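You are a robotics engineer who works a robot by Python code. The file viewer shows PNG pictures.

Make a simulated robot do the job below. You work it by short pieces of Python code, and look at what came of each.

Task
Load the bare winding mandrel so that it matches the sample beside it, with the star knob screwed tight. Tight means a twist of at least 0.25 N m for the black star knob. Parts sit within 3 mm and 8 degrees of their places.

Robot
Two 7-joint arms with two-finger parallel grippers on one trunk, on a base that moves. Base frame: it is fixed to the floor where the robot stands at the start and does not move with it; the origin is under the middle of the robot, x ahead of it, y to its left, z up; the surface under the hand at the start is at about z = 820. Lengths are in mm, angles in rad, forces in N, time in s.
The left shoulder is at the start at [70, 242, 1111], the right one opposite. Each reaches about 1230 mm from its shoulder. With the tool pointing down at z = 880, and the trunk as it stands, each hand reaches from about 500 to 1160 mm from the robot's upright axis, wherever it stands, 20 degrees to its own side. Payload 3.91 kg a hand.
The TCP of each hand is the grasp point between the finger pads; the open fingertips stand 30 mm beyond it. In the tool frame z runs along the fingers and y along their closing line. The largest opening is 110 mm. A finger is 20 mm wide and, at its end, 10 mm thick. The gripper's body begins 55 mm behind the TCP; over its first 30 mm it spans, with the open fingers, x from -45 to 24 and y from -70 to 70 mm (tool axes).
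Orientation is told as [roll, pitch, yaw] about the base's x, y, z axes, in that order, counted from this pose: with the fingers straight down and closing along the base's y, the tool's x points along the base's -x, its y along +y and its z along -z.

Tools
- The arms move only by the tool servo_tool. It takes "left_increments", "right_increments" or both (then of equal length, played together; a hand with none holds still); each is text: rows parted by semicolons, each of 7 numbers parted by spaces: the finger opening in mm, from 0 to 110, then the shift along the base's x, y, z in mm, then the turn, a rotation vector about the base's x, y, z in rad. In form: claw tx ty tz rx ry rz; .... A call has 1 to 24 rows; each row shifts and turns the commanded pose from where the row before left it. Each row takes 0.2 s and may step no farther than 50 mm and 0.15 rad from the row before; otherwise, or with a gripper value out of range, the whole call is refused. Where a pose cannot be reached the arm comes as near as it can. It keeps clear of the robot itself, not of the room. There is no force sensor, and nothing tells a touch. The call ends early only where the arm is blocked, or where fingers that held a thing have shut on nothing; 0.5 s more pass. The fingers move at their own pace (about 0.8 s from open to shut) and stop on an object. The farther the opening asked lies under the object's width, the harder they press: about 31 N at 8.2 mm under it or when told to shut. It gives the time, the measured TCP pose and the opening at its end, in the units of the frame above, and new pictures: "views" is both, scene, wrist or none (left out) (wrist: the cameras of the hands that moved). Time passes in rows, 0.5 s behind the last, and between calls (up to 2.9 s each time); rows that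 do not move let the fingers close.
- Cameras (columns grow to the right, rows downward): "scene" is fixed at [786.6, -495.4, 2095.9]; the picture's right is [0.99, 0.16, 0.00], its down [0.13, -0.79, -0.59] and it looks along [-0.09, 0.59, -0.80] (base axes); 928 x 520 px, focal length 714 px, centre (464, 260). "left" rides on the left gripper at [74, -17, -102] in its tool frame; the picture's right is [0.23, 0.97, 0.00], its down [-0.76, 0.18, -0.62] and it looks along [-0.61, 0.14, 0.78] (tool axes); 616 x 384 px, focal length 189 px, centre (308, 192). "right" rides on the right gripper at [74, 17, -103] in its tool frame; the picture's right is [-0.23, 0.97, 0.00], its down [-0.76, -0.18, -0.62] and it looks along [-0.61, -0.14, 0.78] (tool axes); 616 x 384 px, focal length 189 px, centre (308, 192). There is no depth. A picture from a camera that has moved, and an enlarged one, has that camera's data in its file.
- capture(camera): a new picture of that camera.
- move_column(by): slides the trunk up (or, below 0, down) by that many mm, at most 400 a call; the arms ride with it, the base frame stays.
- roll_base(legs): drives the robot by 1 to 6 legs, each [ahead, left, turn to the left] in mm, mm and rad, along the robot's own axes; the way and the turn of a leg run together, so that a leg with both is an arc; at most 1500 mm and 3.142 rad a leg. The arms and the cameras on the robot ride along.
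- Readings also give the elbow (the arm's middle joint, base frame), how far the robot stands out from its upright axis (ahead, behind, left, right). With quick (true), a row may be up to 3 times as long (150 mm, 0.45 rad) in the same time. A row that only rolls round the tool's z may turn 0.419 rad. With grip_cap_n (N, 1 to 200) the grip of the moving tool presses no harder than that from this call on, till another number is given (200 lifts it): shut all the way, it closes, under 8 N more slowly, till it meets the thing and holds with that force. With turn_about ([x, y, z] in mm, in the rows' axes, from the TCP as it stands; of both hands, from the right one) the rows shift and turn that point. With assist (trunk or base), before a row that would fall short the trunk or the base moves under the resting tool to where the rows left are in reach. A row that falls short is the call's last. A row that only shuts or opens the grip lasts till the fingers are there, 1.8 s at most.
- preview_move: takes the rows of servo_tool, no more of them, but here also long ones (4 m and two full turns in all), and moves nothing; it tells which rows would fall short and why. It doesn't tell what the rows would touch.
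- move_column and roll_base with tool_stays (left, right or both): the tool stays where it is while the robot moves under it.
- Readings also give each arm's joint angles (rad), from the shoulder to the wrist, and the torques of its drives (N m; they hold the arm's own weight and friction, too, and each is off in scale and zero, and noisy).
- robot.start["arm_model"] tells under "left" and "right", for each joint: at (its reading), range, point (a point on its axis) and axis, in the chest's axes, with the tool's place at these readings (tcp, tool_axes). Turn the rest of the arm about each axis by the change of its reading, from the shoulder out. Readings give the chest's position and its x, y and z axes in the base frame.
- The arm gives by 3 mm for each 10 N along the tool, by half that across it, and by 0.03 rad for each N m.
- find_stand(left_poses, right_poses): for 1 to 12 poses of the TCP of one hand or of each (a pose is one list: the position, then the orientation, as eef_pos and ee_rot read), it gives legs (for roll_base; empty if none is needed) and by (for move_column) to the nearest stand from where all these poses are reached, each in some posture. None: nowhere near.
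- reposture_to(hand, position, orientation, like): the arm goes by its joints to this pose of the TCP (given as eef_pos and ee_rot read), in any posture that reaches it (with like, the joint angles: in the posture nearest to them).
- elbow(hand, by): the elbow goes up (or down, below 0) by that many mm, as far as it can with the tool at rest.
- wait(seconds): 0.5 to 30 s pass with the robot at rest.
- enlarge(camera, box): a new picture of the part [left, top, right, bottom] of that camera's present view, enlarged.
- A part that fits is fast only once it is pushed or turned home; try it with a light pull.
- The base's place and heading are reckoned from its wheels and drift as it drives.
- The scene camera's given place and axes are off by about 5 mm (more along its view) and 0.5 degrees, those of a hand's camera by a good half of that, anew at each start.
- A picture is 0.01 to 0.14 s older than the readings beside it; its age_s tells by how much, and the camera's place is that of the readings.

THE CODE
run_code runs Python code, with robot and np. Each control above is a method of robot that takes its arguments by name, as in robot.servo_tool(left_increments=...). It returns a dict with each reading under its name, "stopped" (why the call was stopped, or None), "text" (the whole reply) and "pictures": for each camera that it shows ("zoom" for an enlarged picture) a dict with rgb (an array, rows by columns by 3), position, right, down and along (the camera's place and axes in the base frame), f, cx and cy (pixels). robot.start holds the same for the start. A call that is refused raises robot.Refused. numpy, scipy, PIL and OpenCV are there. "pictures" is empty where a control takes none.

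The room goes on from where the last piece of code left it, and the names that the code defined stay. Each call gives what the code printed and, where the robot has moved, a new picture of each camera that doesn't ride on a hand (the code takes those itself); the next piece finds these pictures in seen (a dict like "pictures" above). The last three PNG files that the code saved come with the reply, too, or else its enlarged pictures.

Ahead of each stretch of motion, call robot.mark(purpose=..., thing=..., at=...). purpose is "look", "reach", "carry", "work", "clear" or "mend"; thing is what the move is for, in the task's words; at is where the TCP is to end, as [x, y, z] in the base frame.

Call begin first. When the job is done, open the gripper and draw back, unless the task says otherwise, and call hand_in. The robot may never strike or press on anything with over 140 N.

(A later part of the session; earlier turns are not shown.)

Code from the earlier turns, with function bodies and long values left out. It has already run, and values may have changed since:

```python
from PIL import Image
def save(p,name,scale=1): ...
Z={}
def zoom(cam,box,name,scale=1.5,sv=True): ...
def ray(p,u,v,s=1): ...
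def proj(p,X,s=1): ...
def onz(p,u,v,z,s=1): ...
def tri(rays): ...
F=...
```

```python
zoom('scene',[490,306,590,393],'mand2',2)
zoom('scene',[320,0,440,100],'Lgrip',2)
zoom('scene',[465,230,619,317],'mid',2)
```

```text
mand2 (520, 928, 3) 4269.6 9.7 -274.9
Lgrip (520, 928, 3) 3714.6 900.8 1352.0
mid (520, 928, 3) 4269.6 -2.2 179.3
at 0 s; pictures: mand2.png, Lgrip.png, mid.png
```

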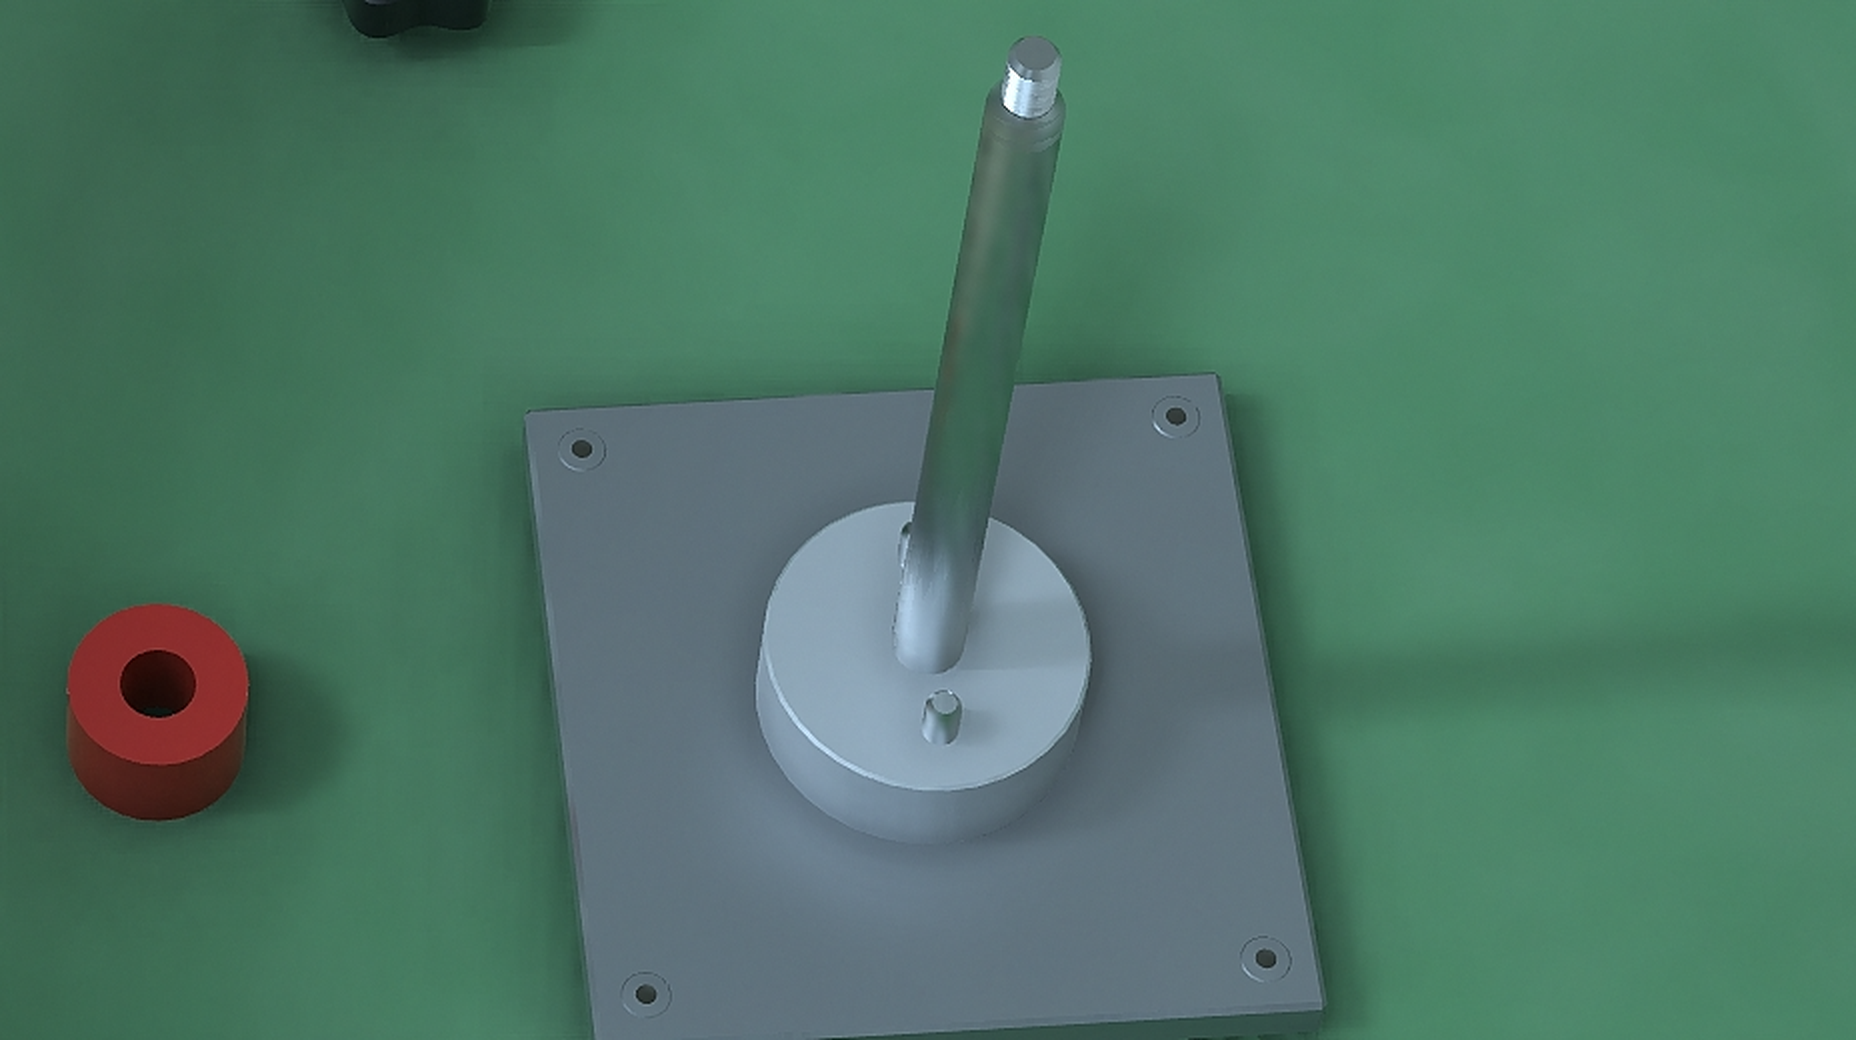

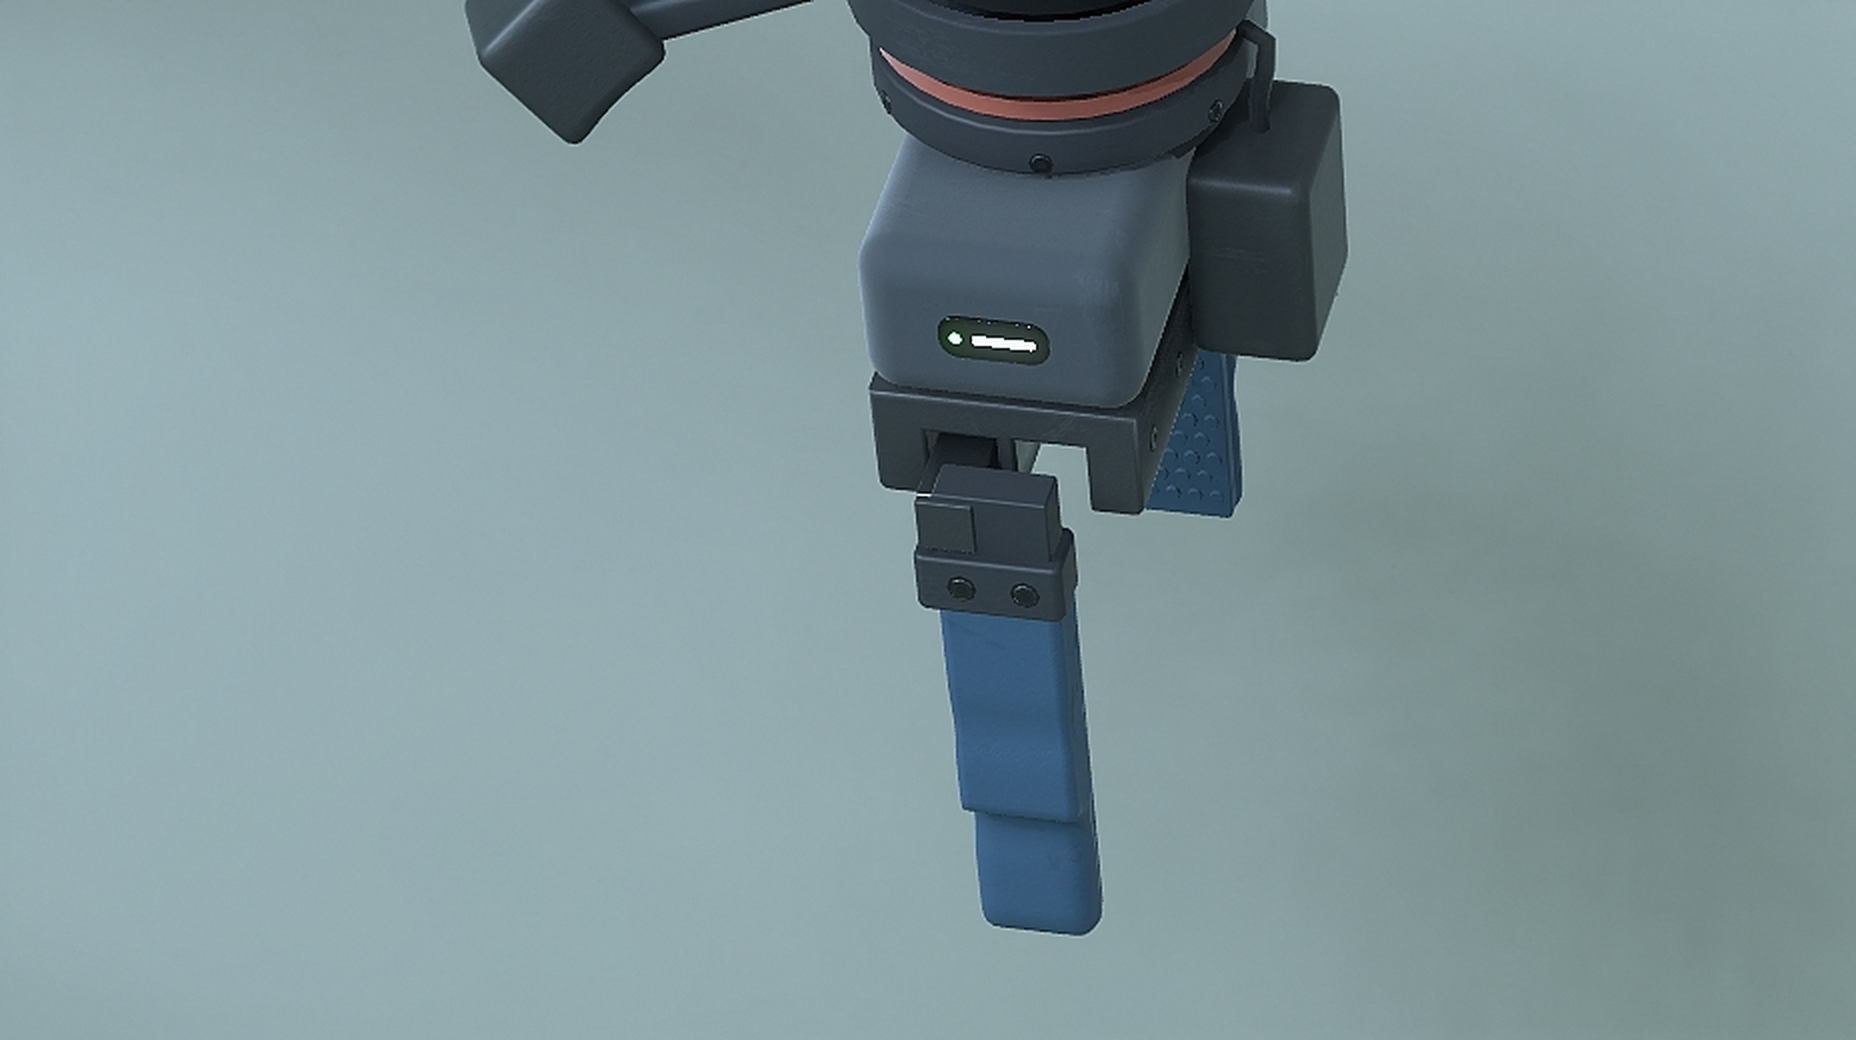

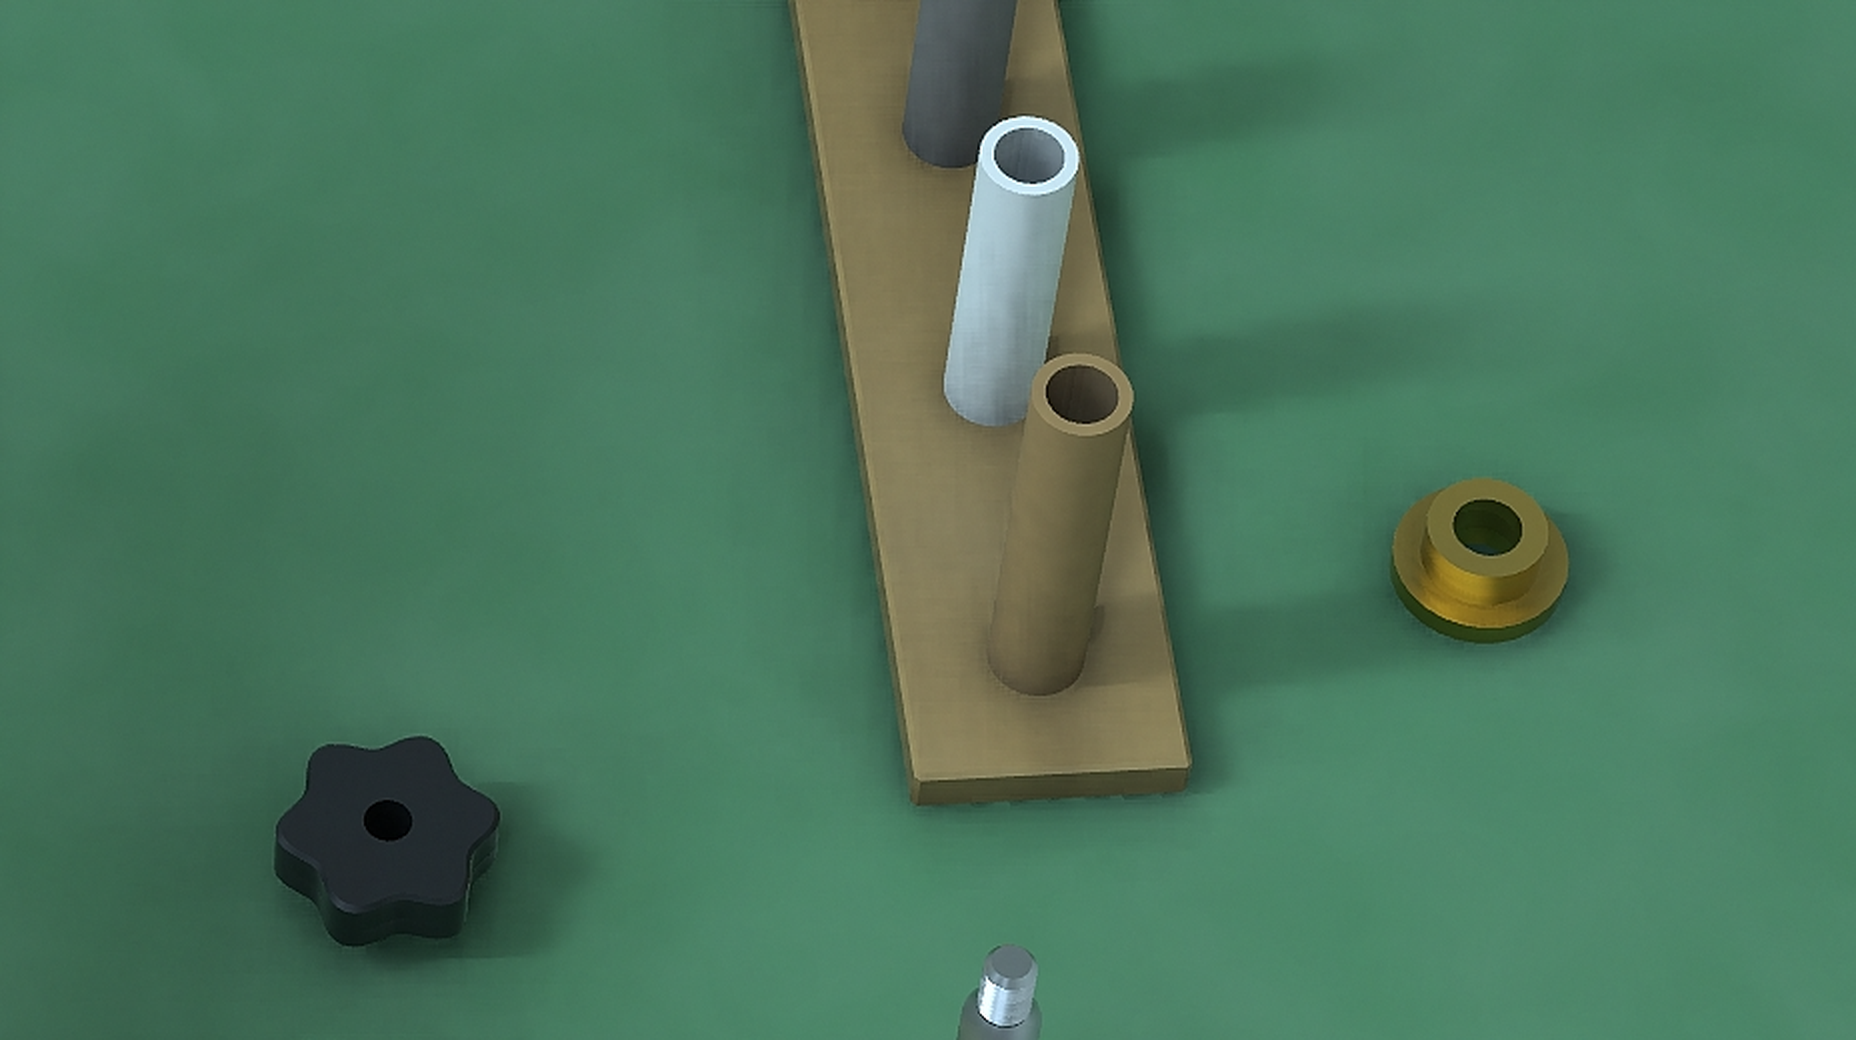

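```python
from scipy.spatial.transform import Rotation as Ro
from scipy.optimize import least_squares
R0=np.diag([-1.,1,-1])
ST=dict(robot.start)
def toolR(rpy): return Ro.from_euler('xyz',rpy).as_matrix()@R0
def pose(h,st=None):
    st=st or ST
    return np.array(st[h+'_eef_pos'],float),toolR(st[h+'_ee_rot'])
def snap(): return {k:v for k,v in ST.items() if k not in('pictures','text','arm_model')}
for n,p in Z.items():
    p['cam']='left' if (n.startswith('L_') or n=='left0') else 'right' if (n.startswith('R_') or n=='right0') else 'scene'
    p['st']=snap()
def zoom(cam,box,name,scale=2,sv=True):
    r=robot.enlarge(camera=cam,box=[float(b) for b in box]) if box is not None else robot.capture(camera=cam)
    p=r['pictures']['zoom' if box is not None else cam]; Z[name]=p; p['cam']=cam; p['st']=snap()
    if sv: save(p,name+'.png',scale)
    return p
CAL={c:np.zeros(6) for c in['scene','left','right']}
def cor(p,cal=None):
    if isinstance(p,str): p=Z[p]
    c=(cal or CAL)[p['cam']]
    if 'M' not in p:
        M=np.stack([p['right'],p['down'],p['along']],1); U,_,V=np.linalg.svd(M); p['M']=U@V
    M=p['M']
    M2=M@Ro.from_rotvec(c[3:]).as_matrix()
    return dict(p,position=p['position']+M@c[:3],right=M2[:,0],down=M2[:,1],along=M2[:,2])
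F['brown']+=[('mid',1082,394,2)];F['white']+=[('mid',1029,155,2)];F['brass']+=[('mid',1487.5,527,2)];F['knob']+=[('mid',388,820,2)]
F['grey']+=[('far',661.5,582.5,1.5)];F['short']+=[('far',623,446,1.5)];F['blue']+=[('far',858.5,221,1.5)]
F['spin']=[('L_sample',849,263,2),('R_sample',649,431,2)]
F['spin2']=[('sample2',636,627,1.5),('R_sample',543,470,2)]
F['shole']+=[('R_sample',686,184,2),('sample',276.5,211.5,1)]
F['shole2']=[('sample2',794,346,1.5),('R_sample',823,442,2)]
F['shole3']=[('sample',561.5,434,1),('R_sample',506,556,2)]
F['mA']=[('mand2',582,449,2),('R_mand',1059.5,377.5,2),('L_mand',1082,503,2)]
F['mB']=[('mand2',646,994,2),('R_mand',695,541,2),('L_mand',758,503,2)]
F['mC']=[('mand2',1266,958,2),('R_sample',1124,18,2)]
F['mD']=[('mand2',1176,416,2)]
F['red']=[('mand2',158,683.5,2),('R_mand',827,194,2),('L_mand',791,277,2)]
F['disc']=[('disc',708,358,1.5),('R_mand',178,437,2),('L_mand',172.5,209.5,2)]
F['dh1']=[('disc',686,287,1.5),('R_mand',223,400,2),('L_mand',218.5,197,2)]
F['dh2']=[('disc',730.5,430,1.5),('R_mand',134,473.5,2),('L_mand',126.5,222,2)]
F['mpin']=[('mand2',944,703,2),('R_mand',888,683,2)]
LEVEL=[['mA','mB','mC','mD','shole','shole2','shole3'],['disc','dh1','dh2']]
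TOOLOBS=[('Lgrip',1036,932,2,'left',[0,-65,30],4),('Lgrip',1233,517,2,'left',[-10,55,30],3)]
P={}
def ba(verbose=True):
    global CAL,P
    names=list(F); x0=[CAL[c] for c in['scene','left','right']]
    for k in names:
        if k in P: x0.append(P[k]); continue
        rs=[ray(cor(n),a,b,s) for n,a,b,s in F[k]]
        x0.append(tri(rs)[0] if len({tuple(np.round(o)) for o,d in rs})>1 else rs[0][0]+rs[0][1]*(830-rs[0][0][2])/rs[0][1][2])
    x0=np.concatenate(x0)
    def un(x): return dict(scene=x[:6],left=x[6:12],right=x[12:18]),{k:x[18+3*i:21+3*i] for i,k in enumerate(names)}
    def res(x,lab=None):
        cal,PP=un(x); r=[]; C={}
        for k in names:
            for n,a,b,s in F[k]:
                if n not in C: C[n]=cor(n,cal)
                o,d=ray(C[n],a,b,s); e=np.cross(PP[k]-o,d); r.append(e/0.3)
                if lab is not None: lab.append((np.linalg.norm(e),k,n))
        for n,a,b,s,h,t,sg in TOOLOBS:
            T,R=pose(h,Z[n]['st']); o,d=ray(cor(n,cal),a,b,s); e=np.cross(T+R@np.array(t)-o,d); r.append(e/(0.3*sg))
            if lab is not None: lab.append((np.linalg.norm(e),str(t),n))
        for L in LEVEL:
            z=np.array([PP[k][2] for k in L]); r.append((z-z.mean())/0.1)
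        r.append(cal['scene']/np.array([4,4,8,.007,.007,.007]))
        for c in['left','right']: r.append(cal[c]/np.array([2,2,3,.004,.004,.004]))
        return np.concatenate(r)
    s=least_squares(res,x0,x_scale='jac'); CAL,P=un(s.x); lab=[];res(s.x,lab)
    sd=np.sqrt(np.diag(np.linalg.pinv(s.jac.T@s.jac)))
    for c in CAL: print(c,CAL[c][:3],np.degrees(CAL[c][3:]))
    if verbose:
        for i,k in enumerate(names): print(k,P[k],sd[18+3*i:21+3*i])
    print([(round(a,2),b,c) for a,b,c in sorted(lab)[::-1][:8]],np.mean([l[0] for l in lab]))
ba()
```

```text
scene [ 1.69 -0.61 -3.15] [ 0.03 -0.1  -0.43]
left [ 0.91  0.29 -2.42] [ 0.12 -0.07 -0.11]
right [ 1.35  0.56 -3.51] [-0.08  0.07  0.39]
brown [832.39 394.02 912.04] [1.68 1.63 2.56]
white [818.73 452.21 902.35] [1.63 1.7  2.63]
grey [804.92 510.82 888.97] [1.58 1.82 2.72]
short [791.3  568.77 870.51] [1.55 1.98 2.85]
blue [845.09 688.72 834.74] [1.8  2.5  3.18]
brass [910.55 433.   836.4 ] [2.04 1.84 2.98]
knob [723.08 332.16 843.04] [1.48 1.66 3.01]
sknob [ 974.32    6.66 1045.8 ] [2.4  2.09 2.16]
spin [970.79  22.71 861.4 ] [2.64 2.17 2.97]
shole [913.17  45.08 832.13] [2.34 2.05 2.88]
spin2 [978.13  -8.31 860.81] [2.61 2.24 2.8 ]
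shole2 [1012.21   68.29  832.14] [2.72 2.13 2.87]
shole3 [1035.47  -30.73  832.15] [2.9  2.38 2.87]
mA [766.2  235.85 832.15] [1.68 1.6  2.87]
mB [789.43 136.87 832.15] [1.84 1.75 2.87]
mC [888.49 160.16 832.16] [2.16 1.83 2.87]
mD [865.12 259.26 832.15] [2.01 1.79 2.87]
red [702.74 174.5  841.85] [1.58 1.61 2.78]
disc [727.07   1.74 831.8 ] [1.86 2.03 2.86]
dh1 [720.17  16.1  831.8 ] [1.83 1.98 2.86]
dh2 [734.04 -12.67 831.81] [1.9  2.08 2.86]
mpin [830.72 181.99 861.04] [1.91 1.72 2.82]
[(np.float64(1.02), '[0, -65, 30]', 'Lgrip'), (np.float64(0.34), 'brown', 'mid'), (np.float64(0.3), 'white', 'rack'), (np.float64(0.3), 'white', 'mid'), (np.float64(0.27), 'grey', 'rack'), (np.float64(0.27), 'blue', 'far'), (np.float64(0.26), 'spin', 'R_sample'), (np.float64(0.26), 'spin', 'L_sample')] 0.13522007233262318
at 0 s; pictures: none, as the robot has not moved
```

```python
import cv2
from scipy.ndimage import map_coordinates,gaussian_filter
def wid(n,a,b,z,s): return np.linalg.norm(onz(cor(n),*a,z,s)-onz(cor(n),*b,z,s))
def zon(n,u,v,s,xy):
    o,d=ray(cor(n),u,v,s); X,e=tri([(o,d),(np.array([xy[0],xy[1],0.]),np.array([0,0,1.]))]); return round(X[2],2),round(2*e[0],2)
MC=np.mean([P[k] for k in['mA','mB','mC','mD']],0); SC=(P['shole']+P['shole3'])/2
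print(MC,SC)
print('stud top',zon('mand2',1034,54,2,MC),'stud base',zon('mand2',1028,95,2,MC),'flange top',zon('mand2',927.5,644,2,MC))
print('stud d',wid('mand2',(1005,68),(1060,72),1030,2),'rod d',wid('mand2',(978,140),(1059,150),1005,2),'flange',wid('mand2',(763,644),(1091,644),852,2),'pin',wid('mand2',(922,715),(962,718),856,2))
print('disc',wid('disc',(592,358),(824,358),831.8,1.5),wid('disc',(678,358),(738,358),831.8,1.5),wid('disc',(669,287),(703,287),831.8,1.5))
print('tube',wid('mid',(1031,394),(1133,394),912,2),wid('mid',(1046,394),(1119,394),912,2))
print('brass',wid('mid',(1453,527),(1522,527),836,2),wid('mid',(1427,527),(1548,527),836,2),wid('mid',(1393,556),(1569,556),826,2))
print('blue',wid('far',(802,221),(915,221),834,1.5),wid('far',(835,221),(882,221),834,1.5))
print('knob',wid('mid',(276,828),(499,815),843,2),wid('mid',(364,820),(412,820),843,2))
def overlay(n,circles,name='ov.png',s=2,pts=(),gamma=1,crop=None):
    p=cor(n); im=(255*(np.asarray(p['rgb'])/255.)**gamma).astype(np.uint8); im=cv2.resize(im,None,fx=s,fy=s,interpolation=cv2.INTER_CUBIC)
    t=np.linspace(0,2*np.pi,48,endpoint=False)
    for c in circles:
        B=c[2] if len(c)>2 else np.eye(3)
        uv=proj(p,np.array(c[0])+c[1]*(np.outer(np.cos(t),B[:,0])+np.outer(np.sin(t),B[:,1])),s)
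        for u,v in uv: cv2.circle(im,(int((u-.5)*16),int((v-.5)*16)),12,(255,40,40),-1,cv2.LINE_AA,4)
    for X in pts:
        u,v=proj(p,X,s); cv2.drawMarker(im,(int(u),int(v)),(255,255,0),cv2.MARKER_CROSS,10,1)
    if crop: im=im[crop[1]:crop[3],crop[0]:crop[2]]
    Image.fromarray(im).save(name)
S=lambda z:[SC[0],SC[1],z]
overlay('L_sample',[(S(852),28),(S(862),25),(S(862),9),(S(944),16),(S(956),16),(S(1014),16),(S(1018),16),(S(1028),11),(S(1046),4)])
T_=lambda k,z:[P[k][0],P[k][1],z]
overlay('mid',[(T_('brown',830),9),(P['brown'],9),(P['brown'],6.5),(T_('grey',830),9),(T_('brass',822),16),(T_('brass',826),16),(P['brass'],11),(P['knob'],20),(T_('knob',831),20)],'ov2.png')
overlay('L_rack',[(T_('brown',830),9),(T_('grey',830),9),(T_('blue',822),16),(P['blue'],16)],'ov3.png')
```

```text
[827.31 198.03 832.15] [974.32   7.17 832.14]
stud top (np.float64(1031.7), np.float64(0.27)) stud base (np.float64(1020.43), np.float64(0.04)) flange top (np.float64(851.01), np.float64(0.01))
stud d 8.112335869987765 rod d 12.184562422780196 flange 54.023246936162046 pin 6.51693658105544
disc 47.70863965433621 12.338441251366197 7.039865694667803
tube 17.59496538380178 12.592480845173933
brass 12.52525049573613 21.964569720490243 32.12165785544545
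blue 30.140898250577994 12.536479789449963
knob 39.40531524527517 8.44521833006113
at 0 s; pictures: ov.png, ov2.png, ov3.png
```

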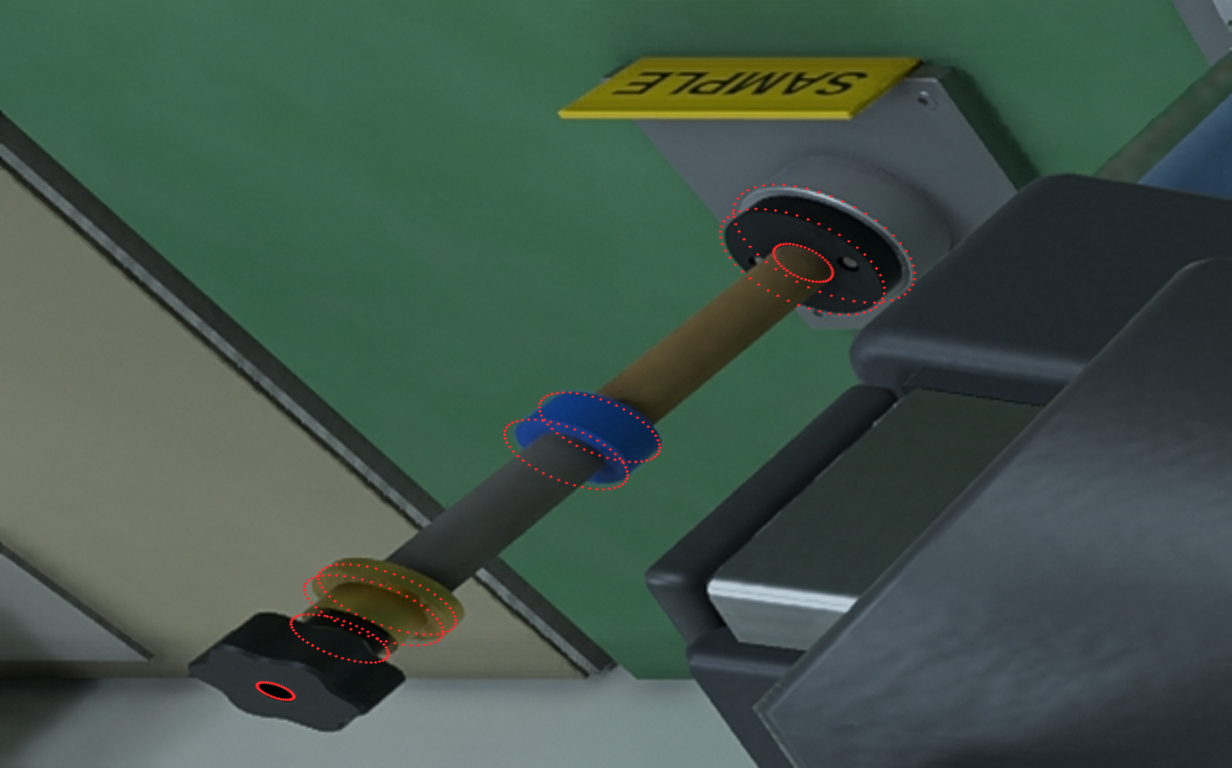

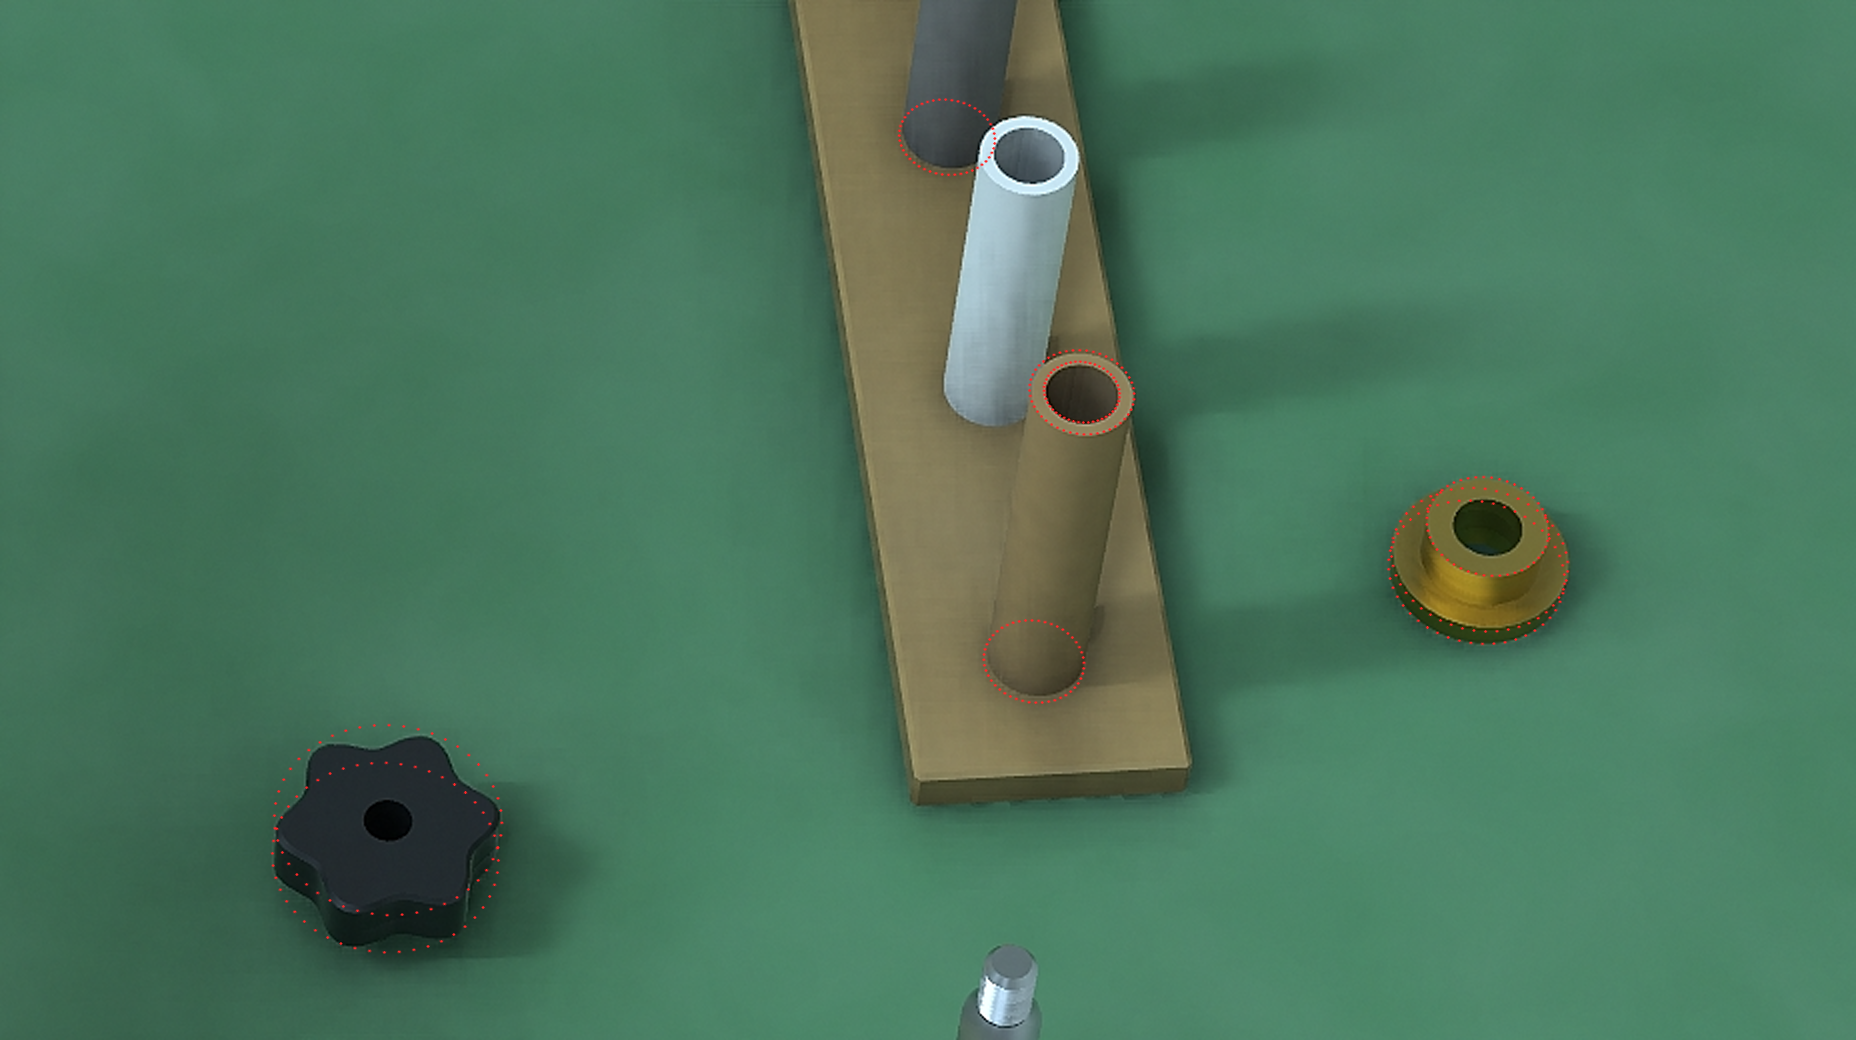

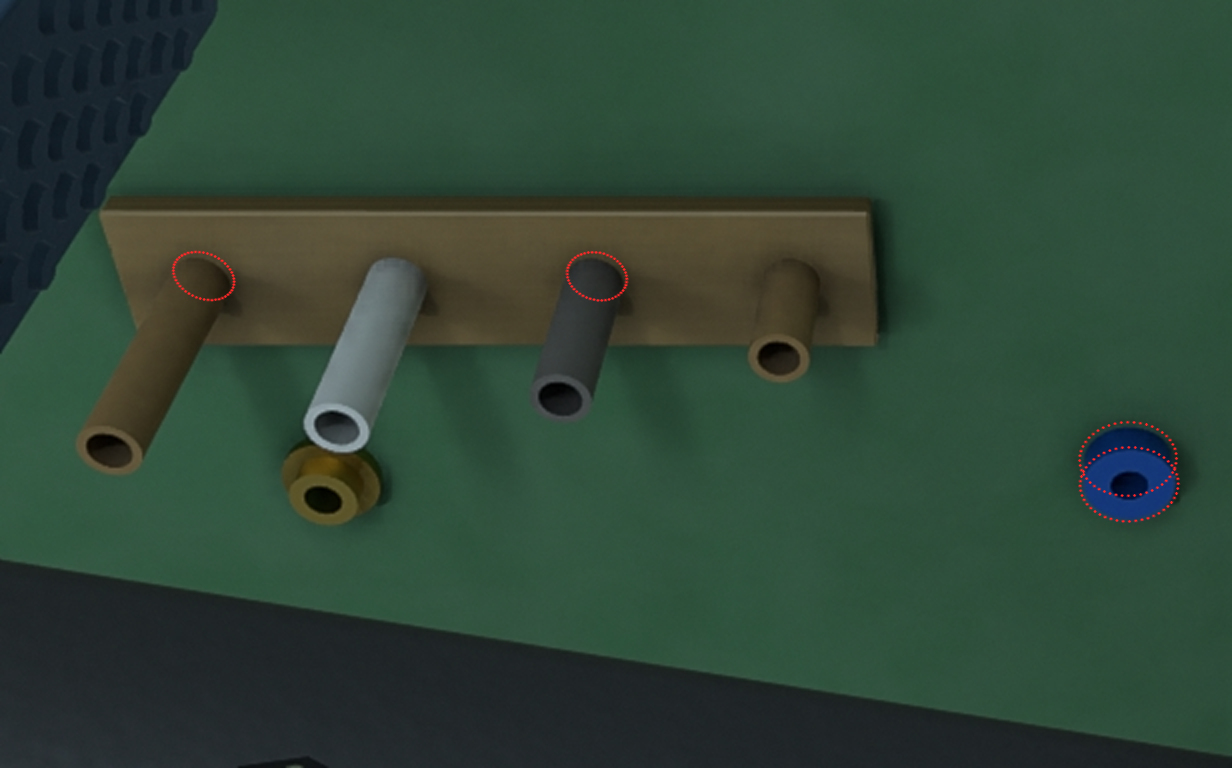

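```python
from scipy.spatial.transform import Slerp
def ori(yaw,tilt): return Ro.from_euler('xyz',[0,-tilt,yaw],degrees=True).as_matrix()@R0
def fmt(rows): return '; '.join(' '.join(f'{v:.5f}' for v in r) for r in rows)
def mkrows(p0,Ra,g0,wps,Rb=None,g1=None,step=40,rstep=0.12,blend=40,rspan=(0,1),gspan=(0,0.7),nmin=2):
    """smooth path through corner points wps (rounded by blend), eased in and out"""
    Rb=Ra if Rb is None else Rb; g1=g0 if g1 is None else g1
    W=[np.array(p0,float)]+[np.array(w,float) for w in wps]; pts=[W[0]]
    for i in range(1,len(W)-1):
        a,b,c=W[i-1],W[i],W[i+1]; la,lc=np.linalg.norm(a-b),np.linalg.norm(c-b)
        A=b+(a-b)*min(blend/la,0.5); C=b+(c-b)*min(blend/lc,0.5)
        pts+=[(1-t)**2*A+2*t*(1-t)*b+t*t*C for t in np.linspace(0,1,12)]
    pts.append(W[-1]); pts=np.array(pts); s=np.r_[0,np.cumsum(np.linalg.norm(np.diff(pts,axis=0),axis=1)+1e-9)]; s/=s[-1]
    rv=Ro.from_matrix(Rb@Ra.T).as_rotvec()
    for n in range(nmin,80):
        t=(np.arange(n)+.5)/n; v=np.minimum(1,np.minimum(t,1-t)/0.25+0.15); u=np.r_[0,np.cumsum(v)]/v.sum()
        X=np.stack([np.interp(u,s,pts[:,k]) for k in range(3)],1)
        a=np.clip((u-rspan[0])/(rspan[1]-rspan[0]),0,1)
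        d=np.diff(X,axis=0); dr=np.outer(np.diff(a),rv)
        if np.linalg.norm(d,axis=1).max()<=step and np.linalg.norm(dr,axis=1).max()<=rstep: break
    g=np.where(u[1:]>gspan[0],g1,g0)
    return np.c_[g,d,dr]
GAP={'left':110,'right':110}
CMD={h:pose(h) for h in GAP}
def show(h):
    print('t',ST['clock'],h,ST[h+'_eef_pos'],np.degrees(ST[h+'_ee_rot']),'gap',ST[h+'_finger_gap'],'stopped',ST['stopped'])
    print('  q',ST[h+'_joint angles'],'tau',ST[h+'_joint torques'],'elbow',ST[h+'_elbow'],'chest',ST['chest position'])
    T,R=pose(h); print('  meas-cmd',T-CMD[h][0],np.degrees(Ro.from_matrix(R@CMD[h][1].T).as_rotvec()))
def send(h,rows,quiet=False,**kw):
    global ST
    rows=np.array(rows,float)
    for i in range(0,len(rows),24):
        rr=rows[i:i+24]
        r=robot.servo_tool(**{h+'_increments':fmt(rr)},**kw); ST={**ST,**r}
        T,R=CMD[h]
        for x in rr: T=T+x[1:4]; R=Ro.from_rotvec(x[4:]).as_matrix()@R
        CMD[h]=(T,R); GAP[h]=rr[-1][0]
        if r['stopped']: print(r['text']); break
    if not quiet: show(h)
    return r
def go(h,wps,R=None,g=None,base='meas',kw={},**k):
    T,Ra=pose(h) if base=='meas' else CMD[h]
    return send(h,mkrows(T,Ra,GAP[h],wps,R,g,**k),**kw)
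def prev(h,poses):
    T,R=pose(h); rows=[]
    for p,Rn in poses:
        rows.append([GAP[h],*(np.array(p)-T),*Ro.from_matrix(Rn@R.T).as_rotvec()]); T,R=np.array(p,float),Rn
    print(robot.preview_move(**{h+'_increments':fmt(rows)})['text'])
CORNER=np.array([10,0,30.])
def tcp_for(X,R,t=CORNER): return np.array(X,float)-R@t
Rg=ori(25.7,40); Rp=ori(13.2,40)
prev('right',[(tcp_for([727,2,880],Rg),Rg),(tcp_for([727,2,823],Rg),Rg),(tcp_for([740,30,1060],Rg),Rg),(tcp_for([827,198,1060],Rp),Rp),(tcp_for([827,198,852],Rp),Rp)])
Rl=ori(13,40);Rm=ori(0,40)
prev('left',[(tcp_for([832,394,880],Rl),Rl),(tcp_for([827,198,1110],Rm),Rm),(tcp_for([827,198,900],Rm),Rm),(tcp_for([845,689,823],Rl),Rl),(tcp_for([910,433,826],Rl),Rl),([723,332,860],ori(0,0)),([827,198,1075],ori(0,0))])
```

```text
every row is in reach
every row is in reach
at 0 s; pictures: scene
```

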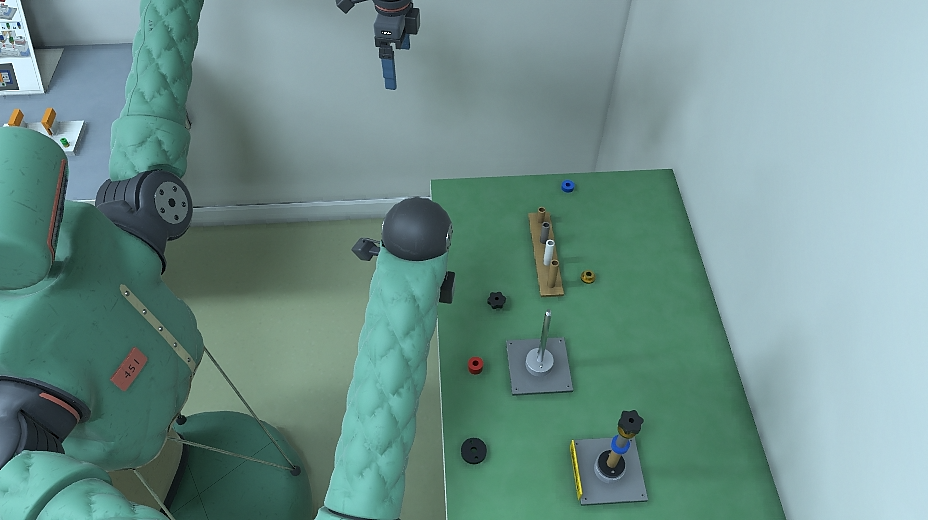

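```python
robot.mark(purpose='reach',thing='black drive disc',at=tcp_for([727,2,823],Rg).tolist())
go('right',[tcp_for([727,2,858],Rg)],Rg,66,step=45)
zoom('right',None,'R1')
def zat(cam,X,name,w=None,scale=2,sv=True):
    """6x enlargement centred on a 3D point"""
    p=zoom(cam,None,'_tmp',sv=False); u,v=proj(cor(p),X); H,W=p['rgb'].shape[:2]
    w=w or W/6; h=w*H/W; u=np.clip(u,w/2,W-w/2); v=np.clip(v,h/2,H-h/2)
    return zoom(cam,[round(u-w/2),round(v-h/2),round(u+w/2),round(v+h/2)],name,scale,sv)
zat('right',P['disc'],'R1_disc'); zat('scene',P['disc']+[0,0,30],'S1_disc');
```

```text
t 3.1 right [713.8, -3.1, 888.9] [ -0.29 -39.94  26.07] gap 66.4 stopped None
  q [1.435, 0.677, -1.573, 2.149, -2.339, 1.218, -2.0] tau [51.56, 0.22, 18.8, -0.35, -0.55, -0.46, -0.27] elbow [509.2, -554.8, 1051.8] chest [6.5, 2.7, 1111.1]
  meas-cmd [-2.73 -0.06  1.49] [-0.23 -0.04  0.19]
at 3 s; pictures: scene, R1.png, R1_disc.png, S1_disc.png
```

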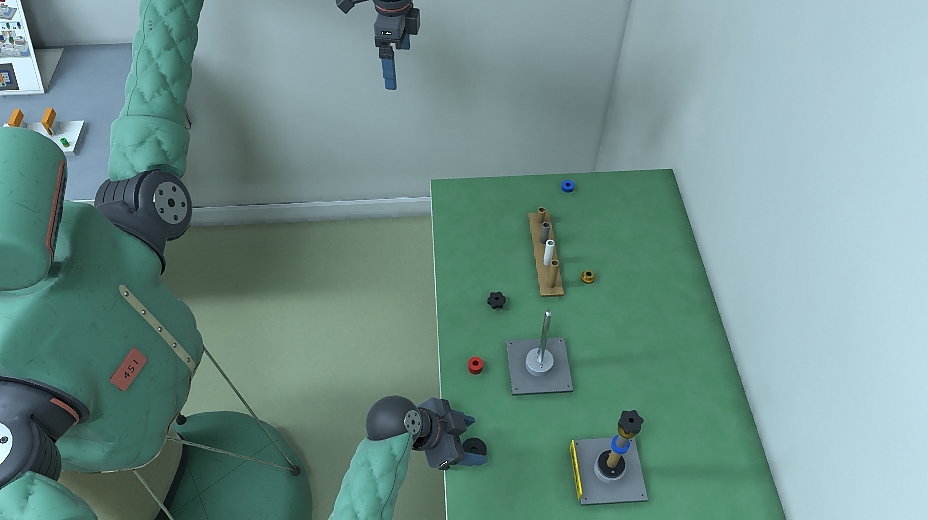

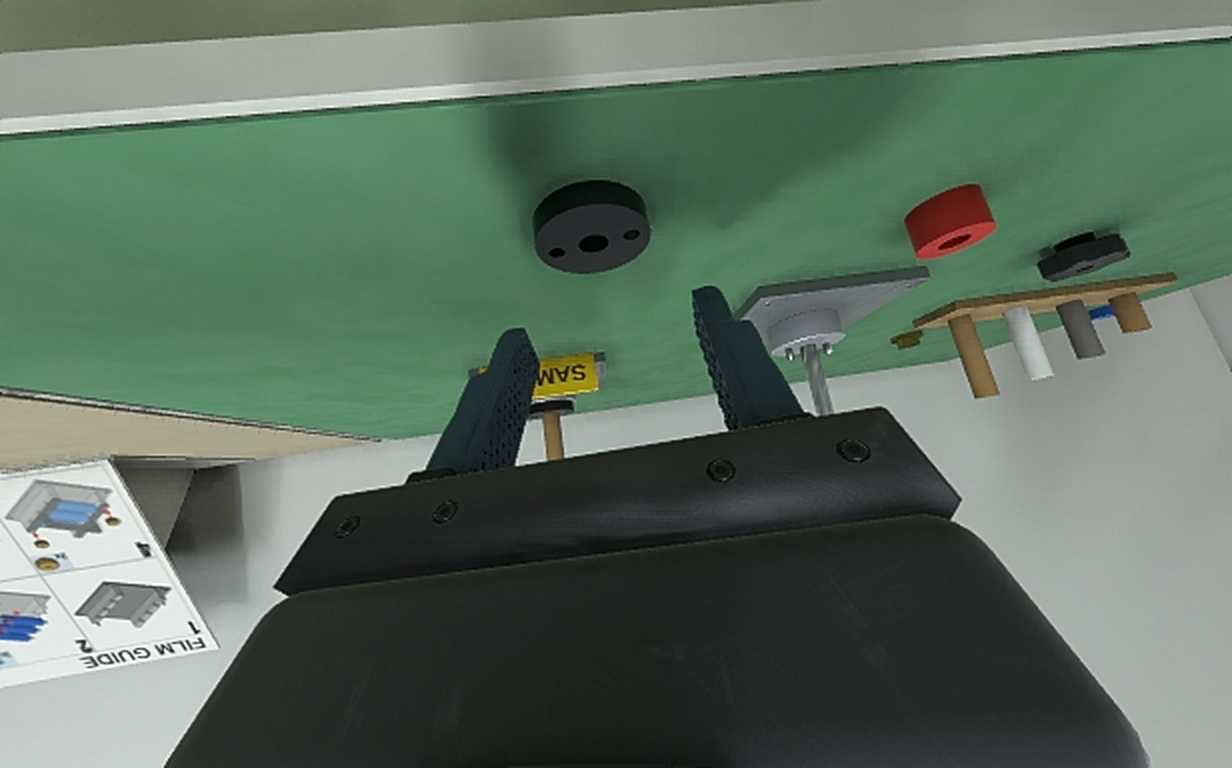

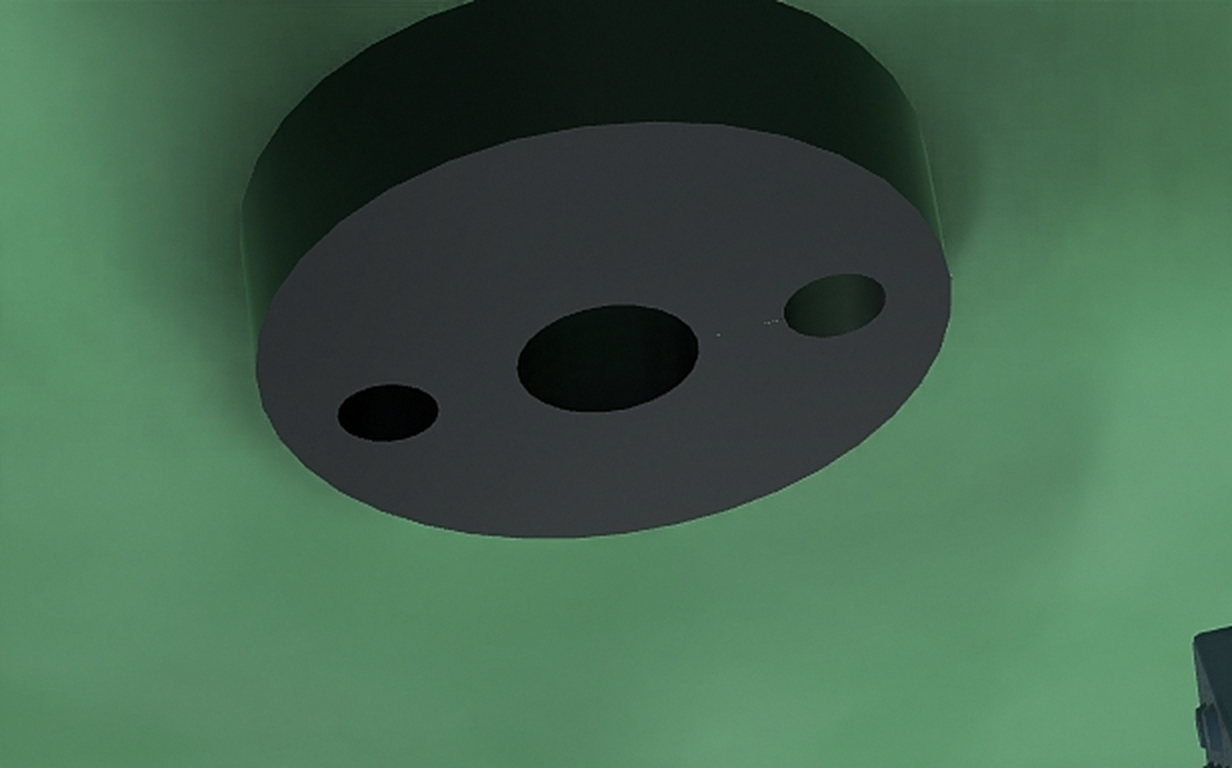

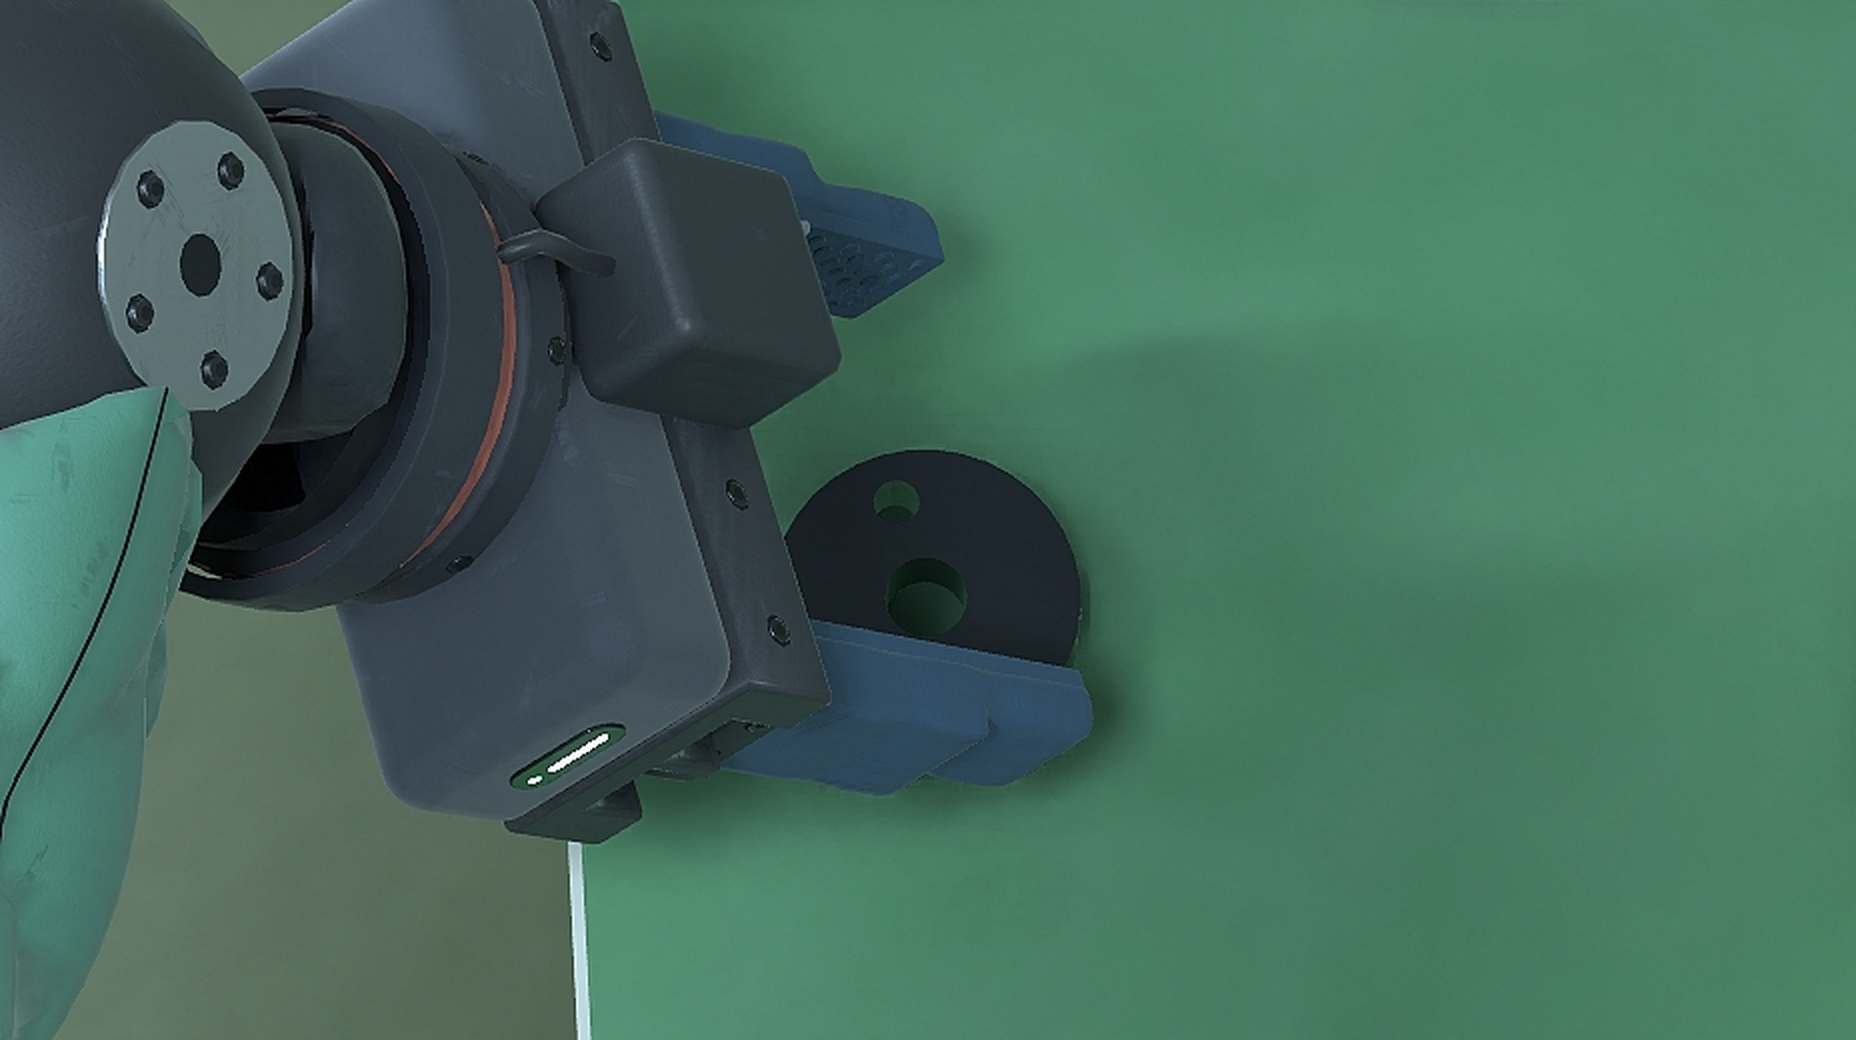

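```python
r=robot.capture(camera='right'); print(r.keys()); print(r['text'])
HE={}
for h in['left','right']:
    p=Z[h+'0']; cor(p); T,R=pose(h,robot.start); HE[h]=(R.T@(p['position']-T),R.T@p['M']); print(HE[h][0])
def tcp_from(p):
    cor(p); t,M=HE[p['cam']]; R=p['M']@M.T; return p['position']-R@t,R
T,R=tcp_from(Z['R1_disc']); print(T,Ro.from_matrix(R@R0.T).as_euler('xyz',degrees=True)); print(ST['text'])
zat('right',MC+[0,0,10],'R1_mand',w=120); zat('right',(P['red']+P['knob'])/2+[0,-20,0],'R1_red',w=130); zoom('right',[235,125,385,218],'R1_fing')
```

```text
dict_keys(['stopped', 'text', 'taken', 'pictures'])
taken
[  72.31  -18.   -102.76]
[  73.5    17.6  -102.62]
[712.68  -3.95 887.6 ] [ -0.27 -40.05  25.86]
clock: 3.1
left_eef_pos: [483.1, 576.4, 1249.6]
left_ee_rot: [-0.002, 0.002, 0.0]
left_finger_gap: 110.2
left_joint angles: [0.408, 2.014, -0.021, 2.014, 2.122, -1.742, 0.396]
left_joint torques: [11.8, 36.64, 14.05, -8.66, 0.04, -0.43, 0.08]
left_elbow: [12.2, 730.3, 1342.1]
right_eef_pos: [713.8, -3.1, 888.9]
right_ee_rot: [-0.005, -0.697, 0.455]
right_finger_gap: 66.4
right_joint angles: [1.435, 0.677, -1.573, 2.149, -2.339, 1.218, -2.0]
right_joint torques: [51.56, 0.22, 18.8, -0.35, -0.55, -0.46, -0.27]
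right_elbow: [509.2, -554.8, 1051.8]
right joints allow a turn about the tool's z of: [5.934, -1.92]
trunk travel left (down, up): [-556.0, 384.0]
robot x, y, heading: [-0.4, -1.6, -0.006]
stands out: [756.0, 270.0, 830.0, 627.0]
chest position: [6.5, 2.7, 1111.1]
chest axes: [[1.0, 0.0, -0.0066], [0.0, 1.0, -0.0026], [0.0066, 0.0026, 1.0]]
at 3 s; pictures: R1_mand.png, R1_red.png, R1_fing.png
```

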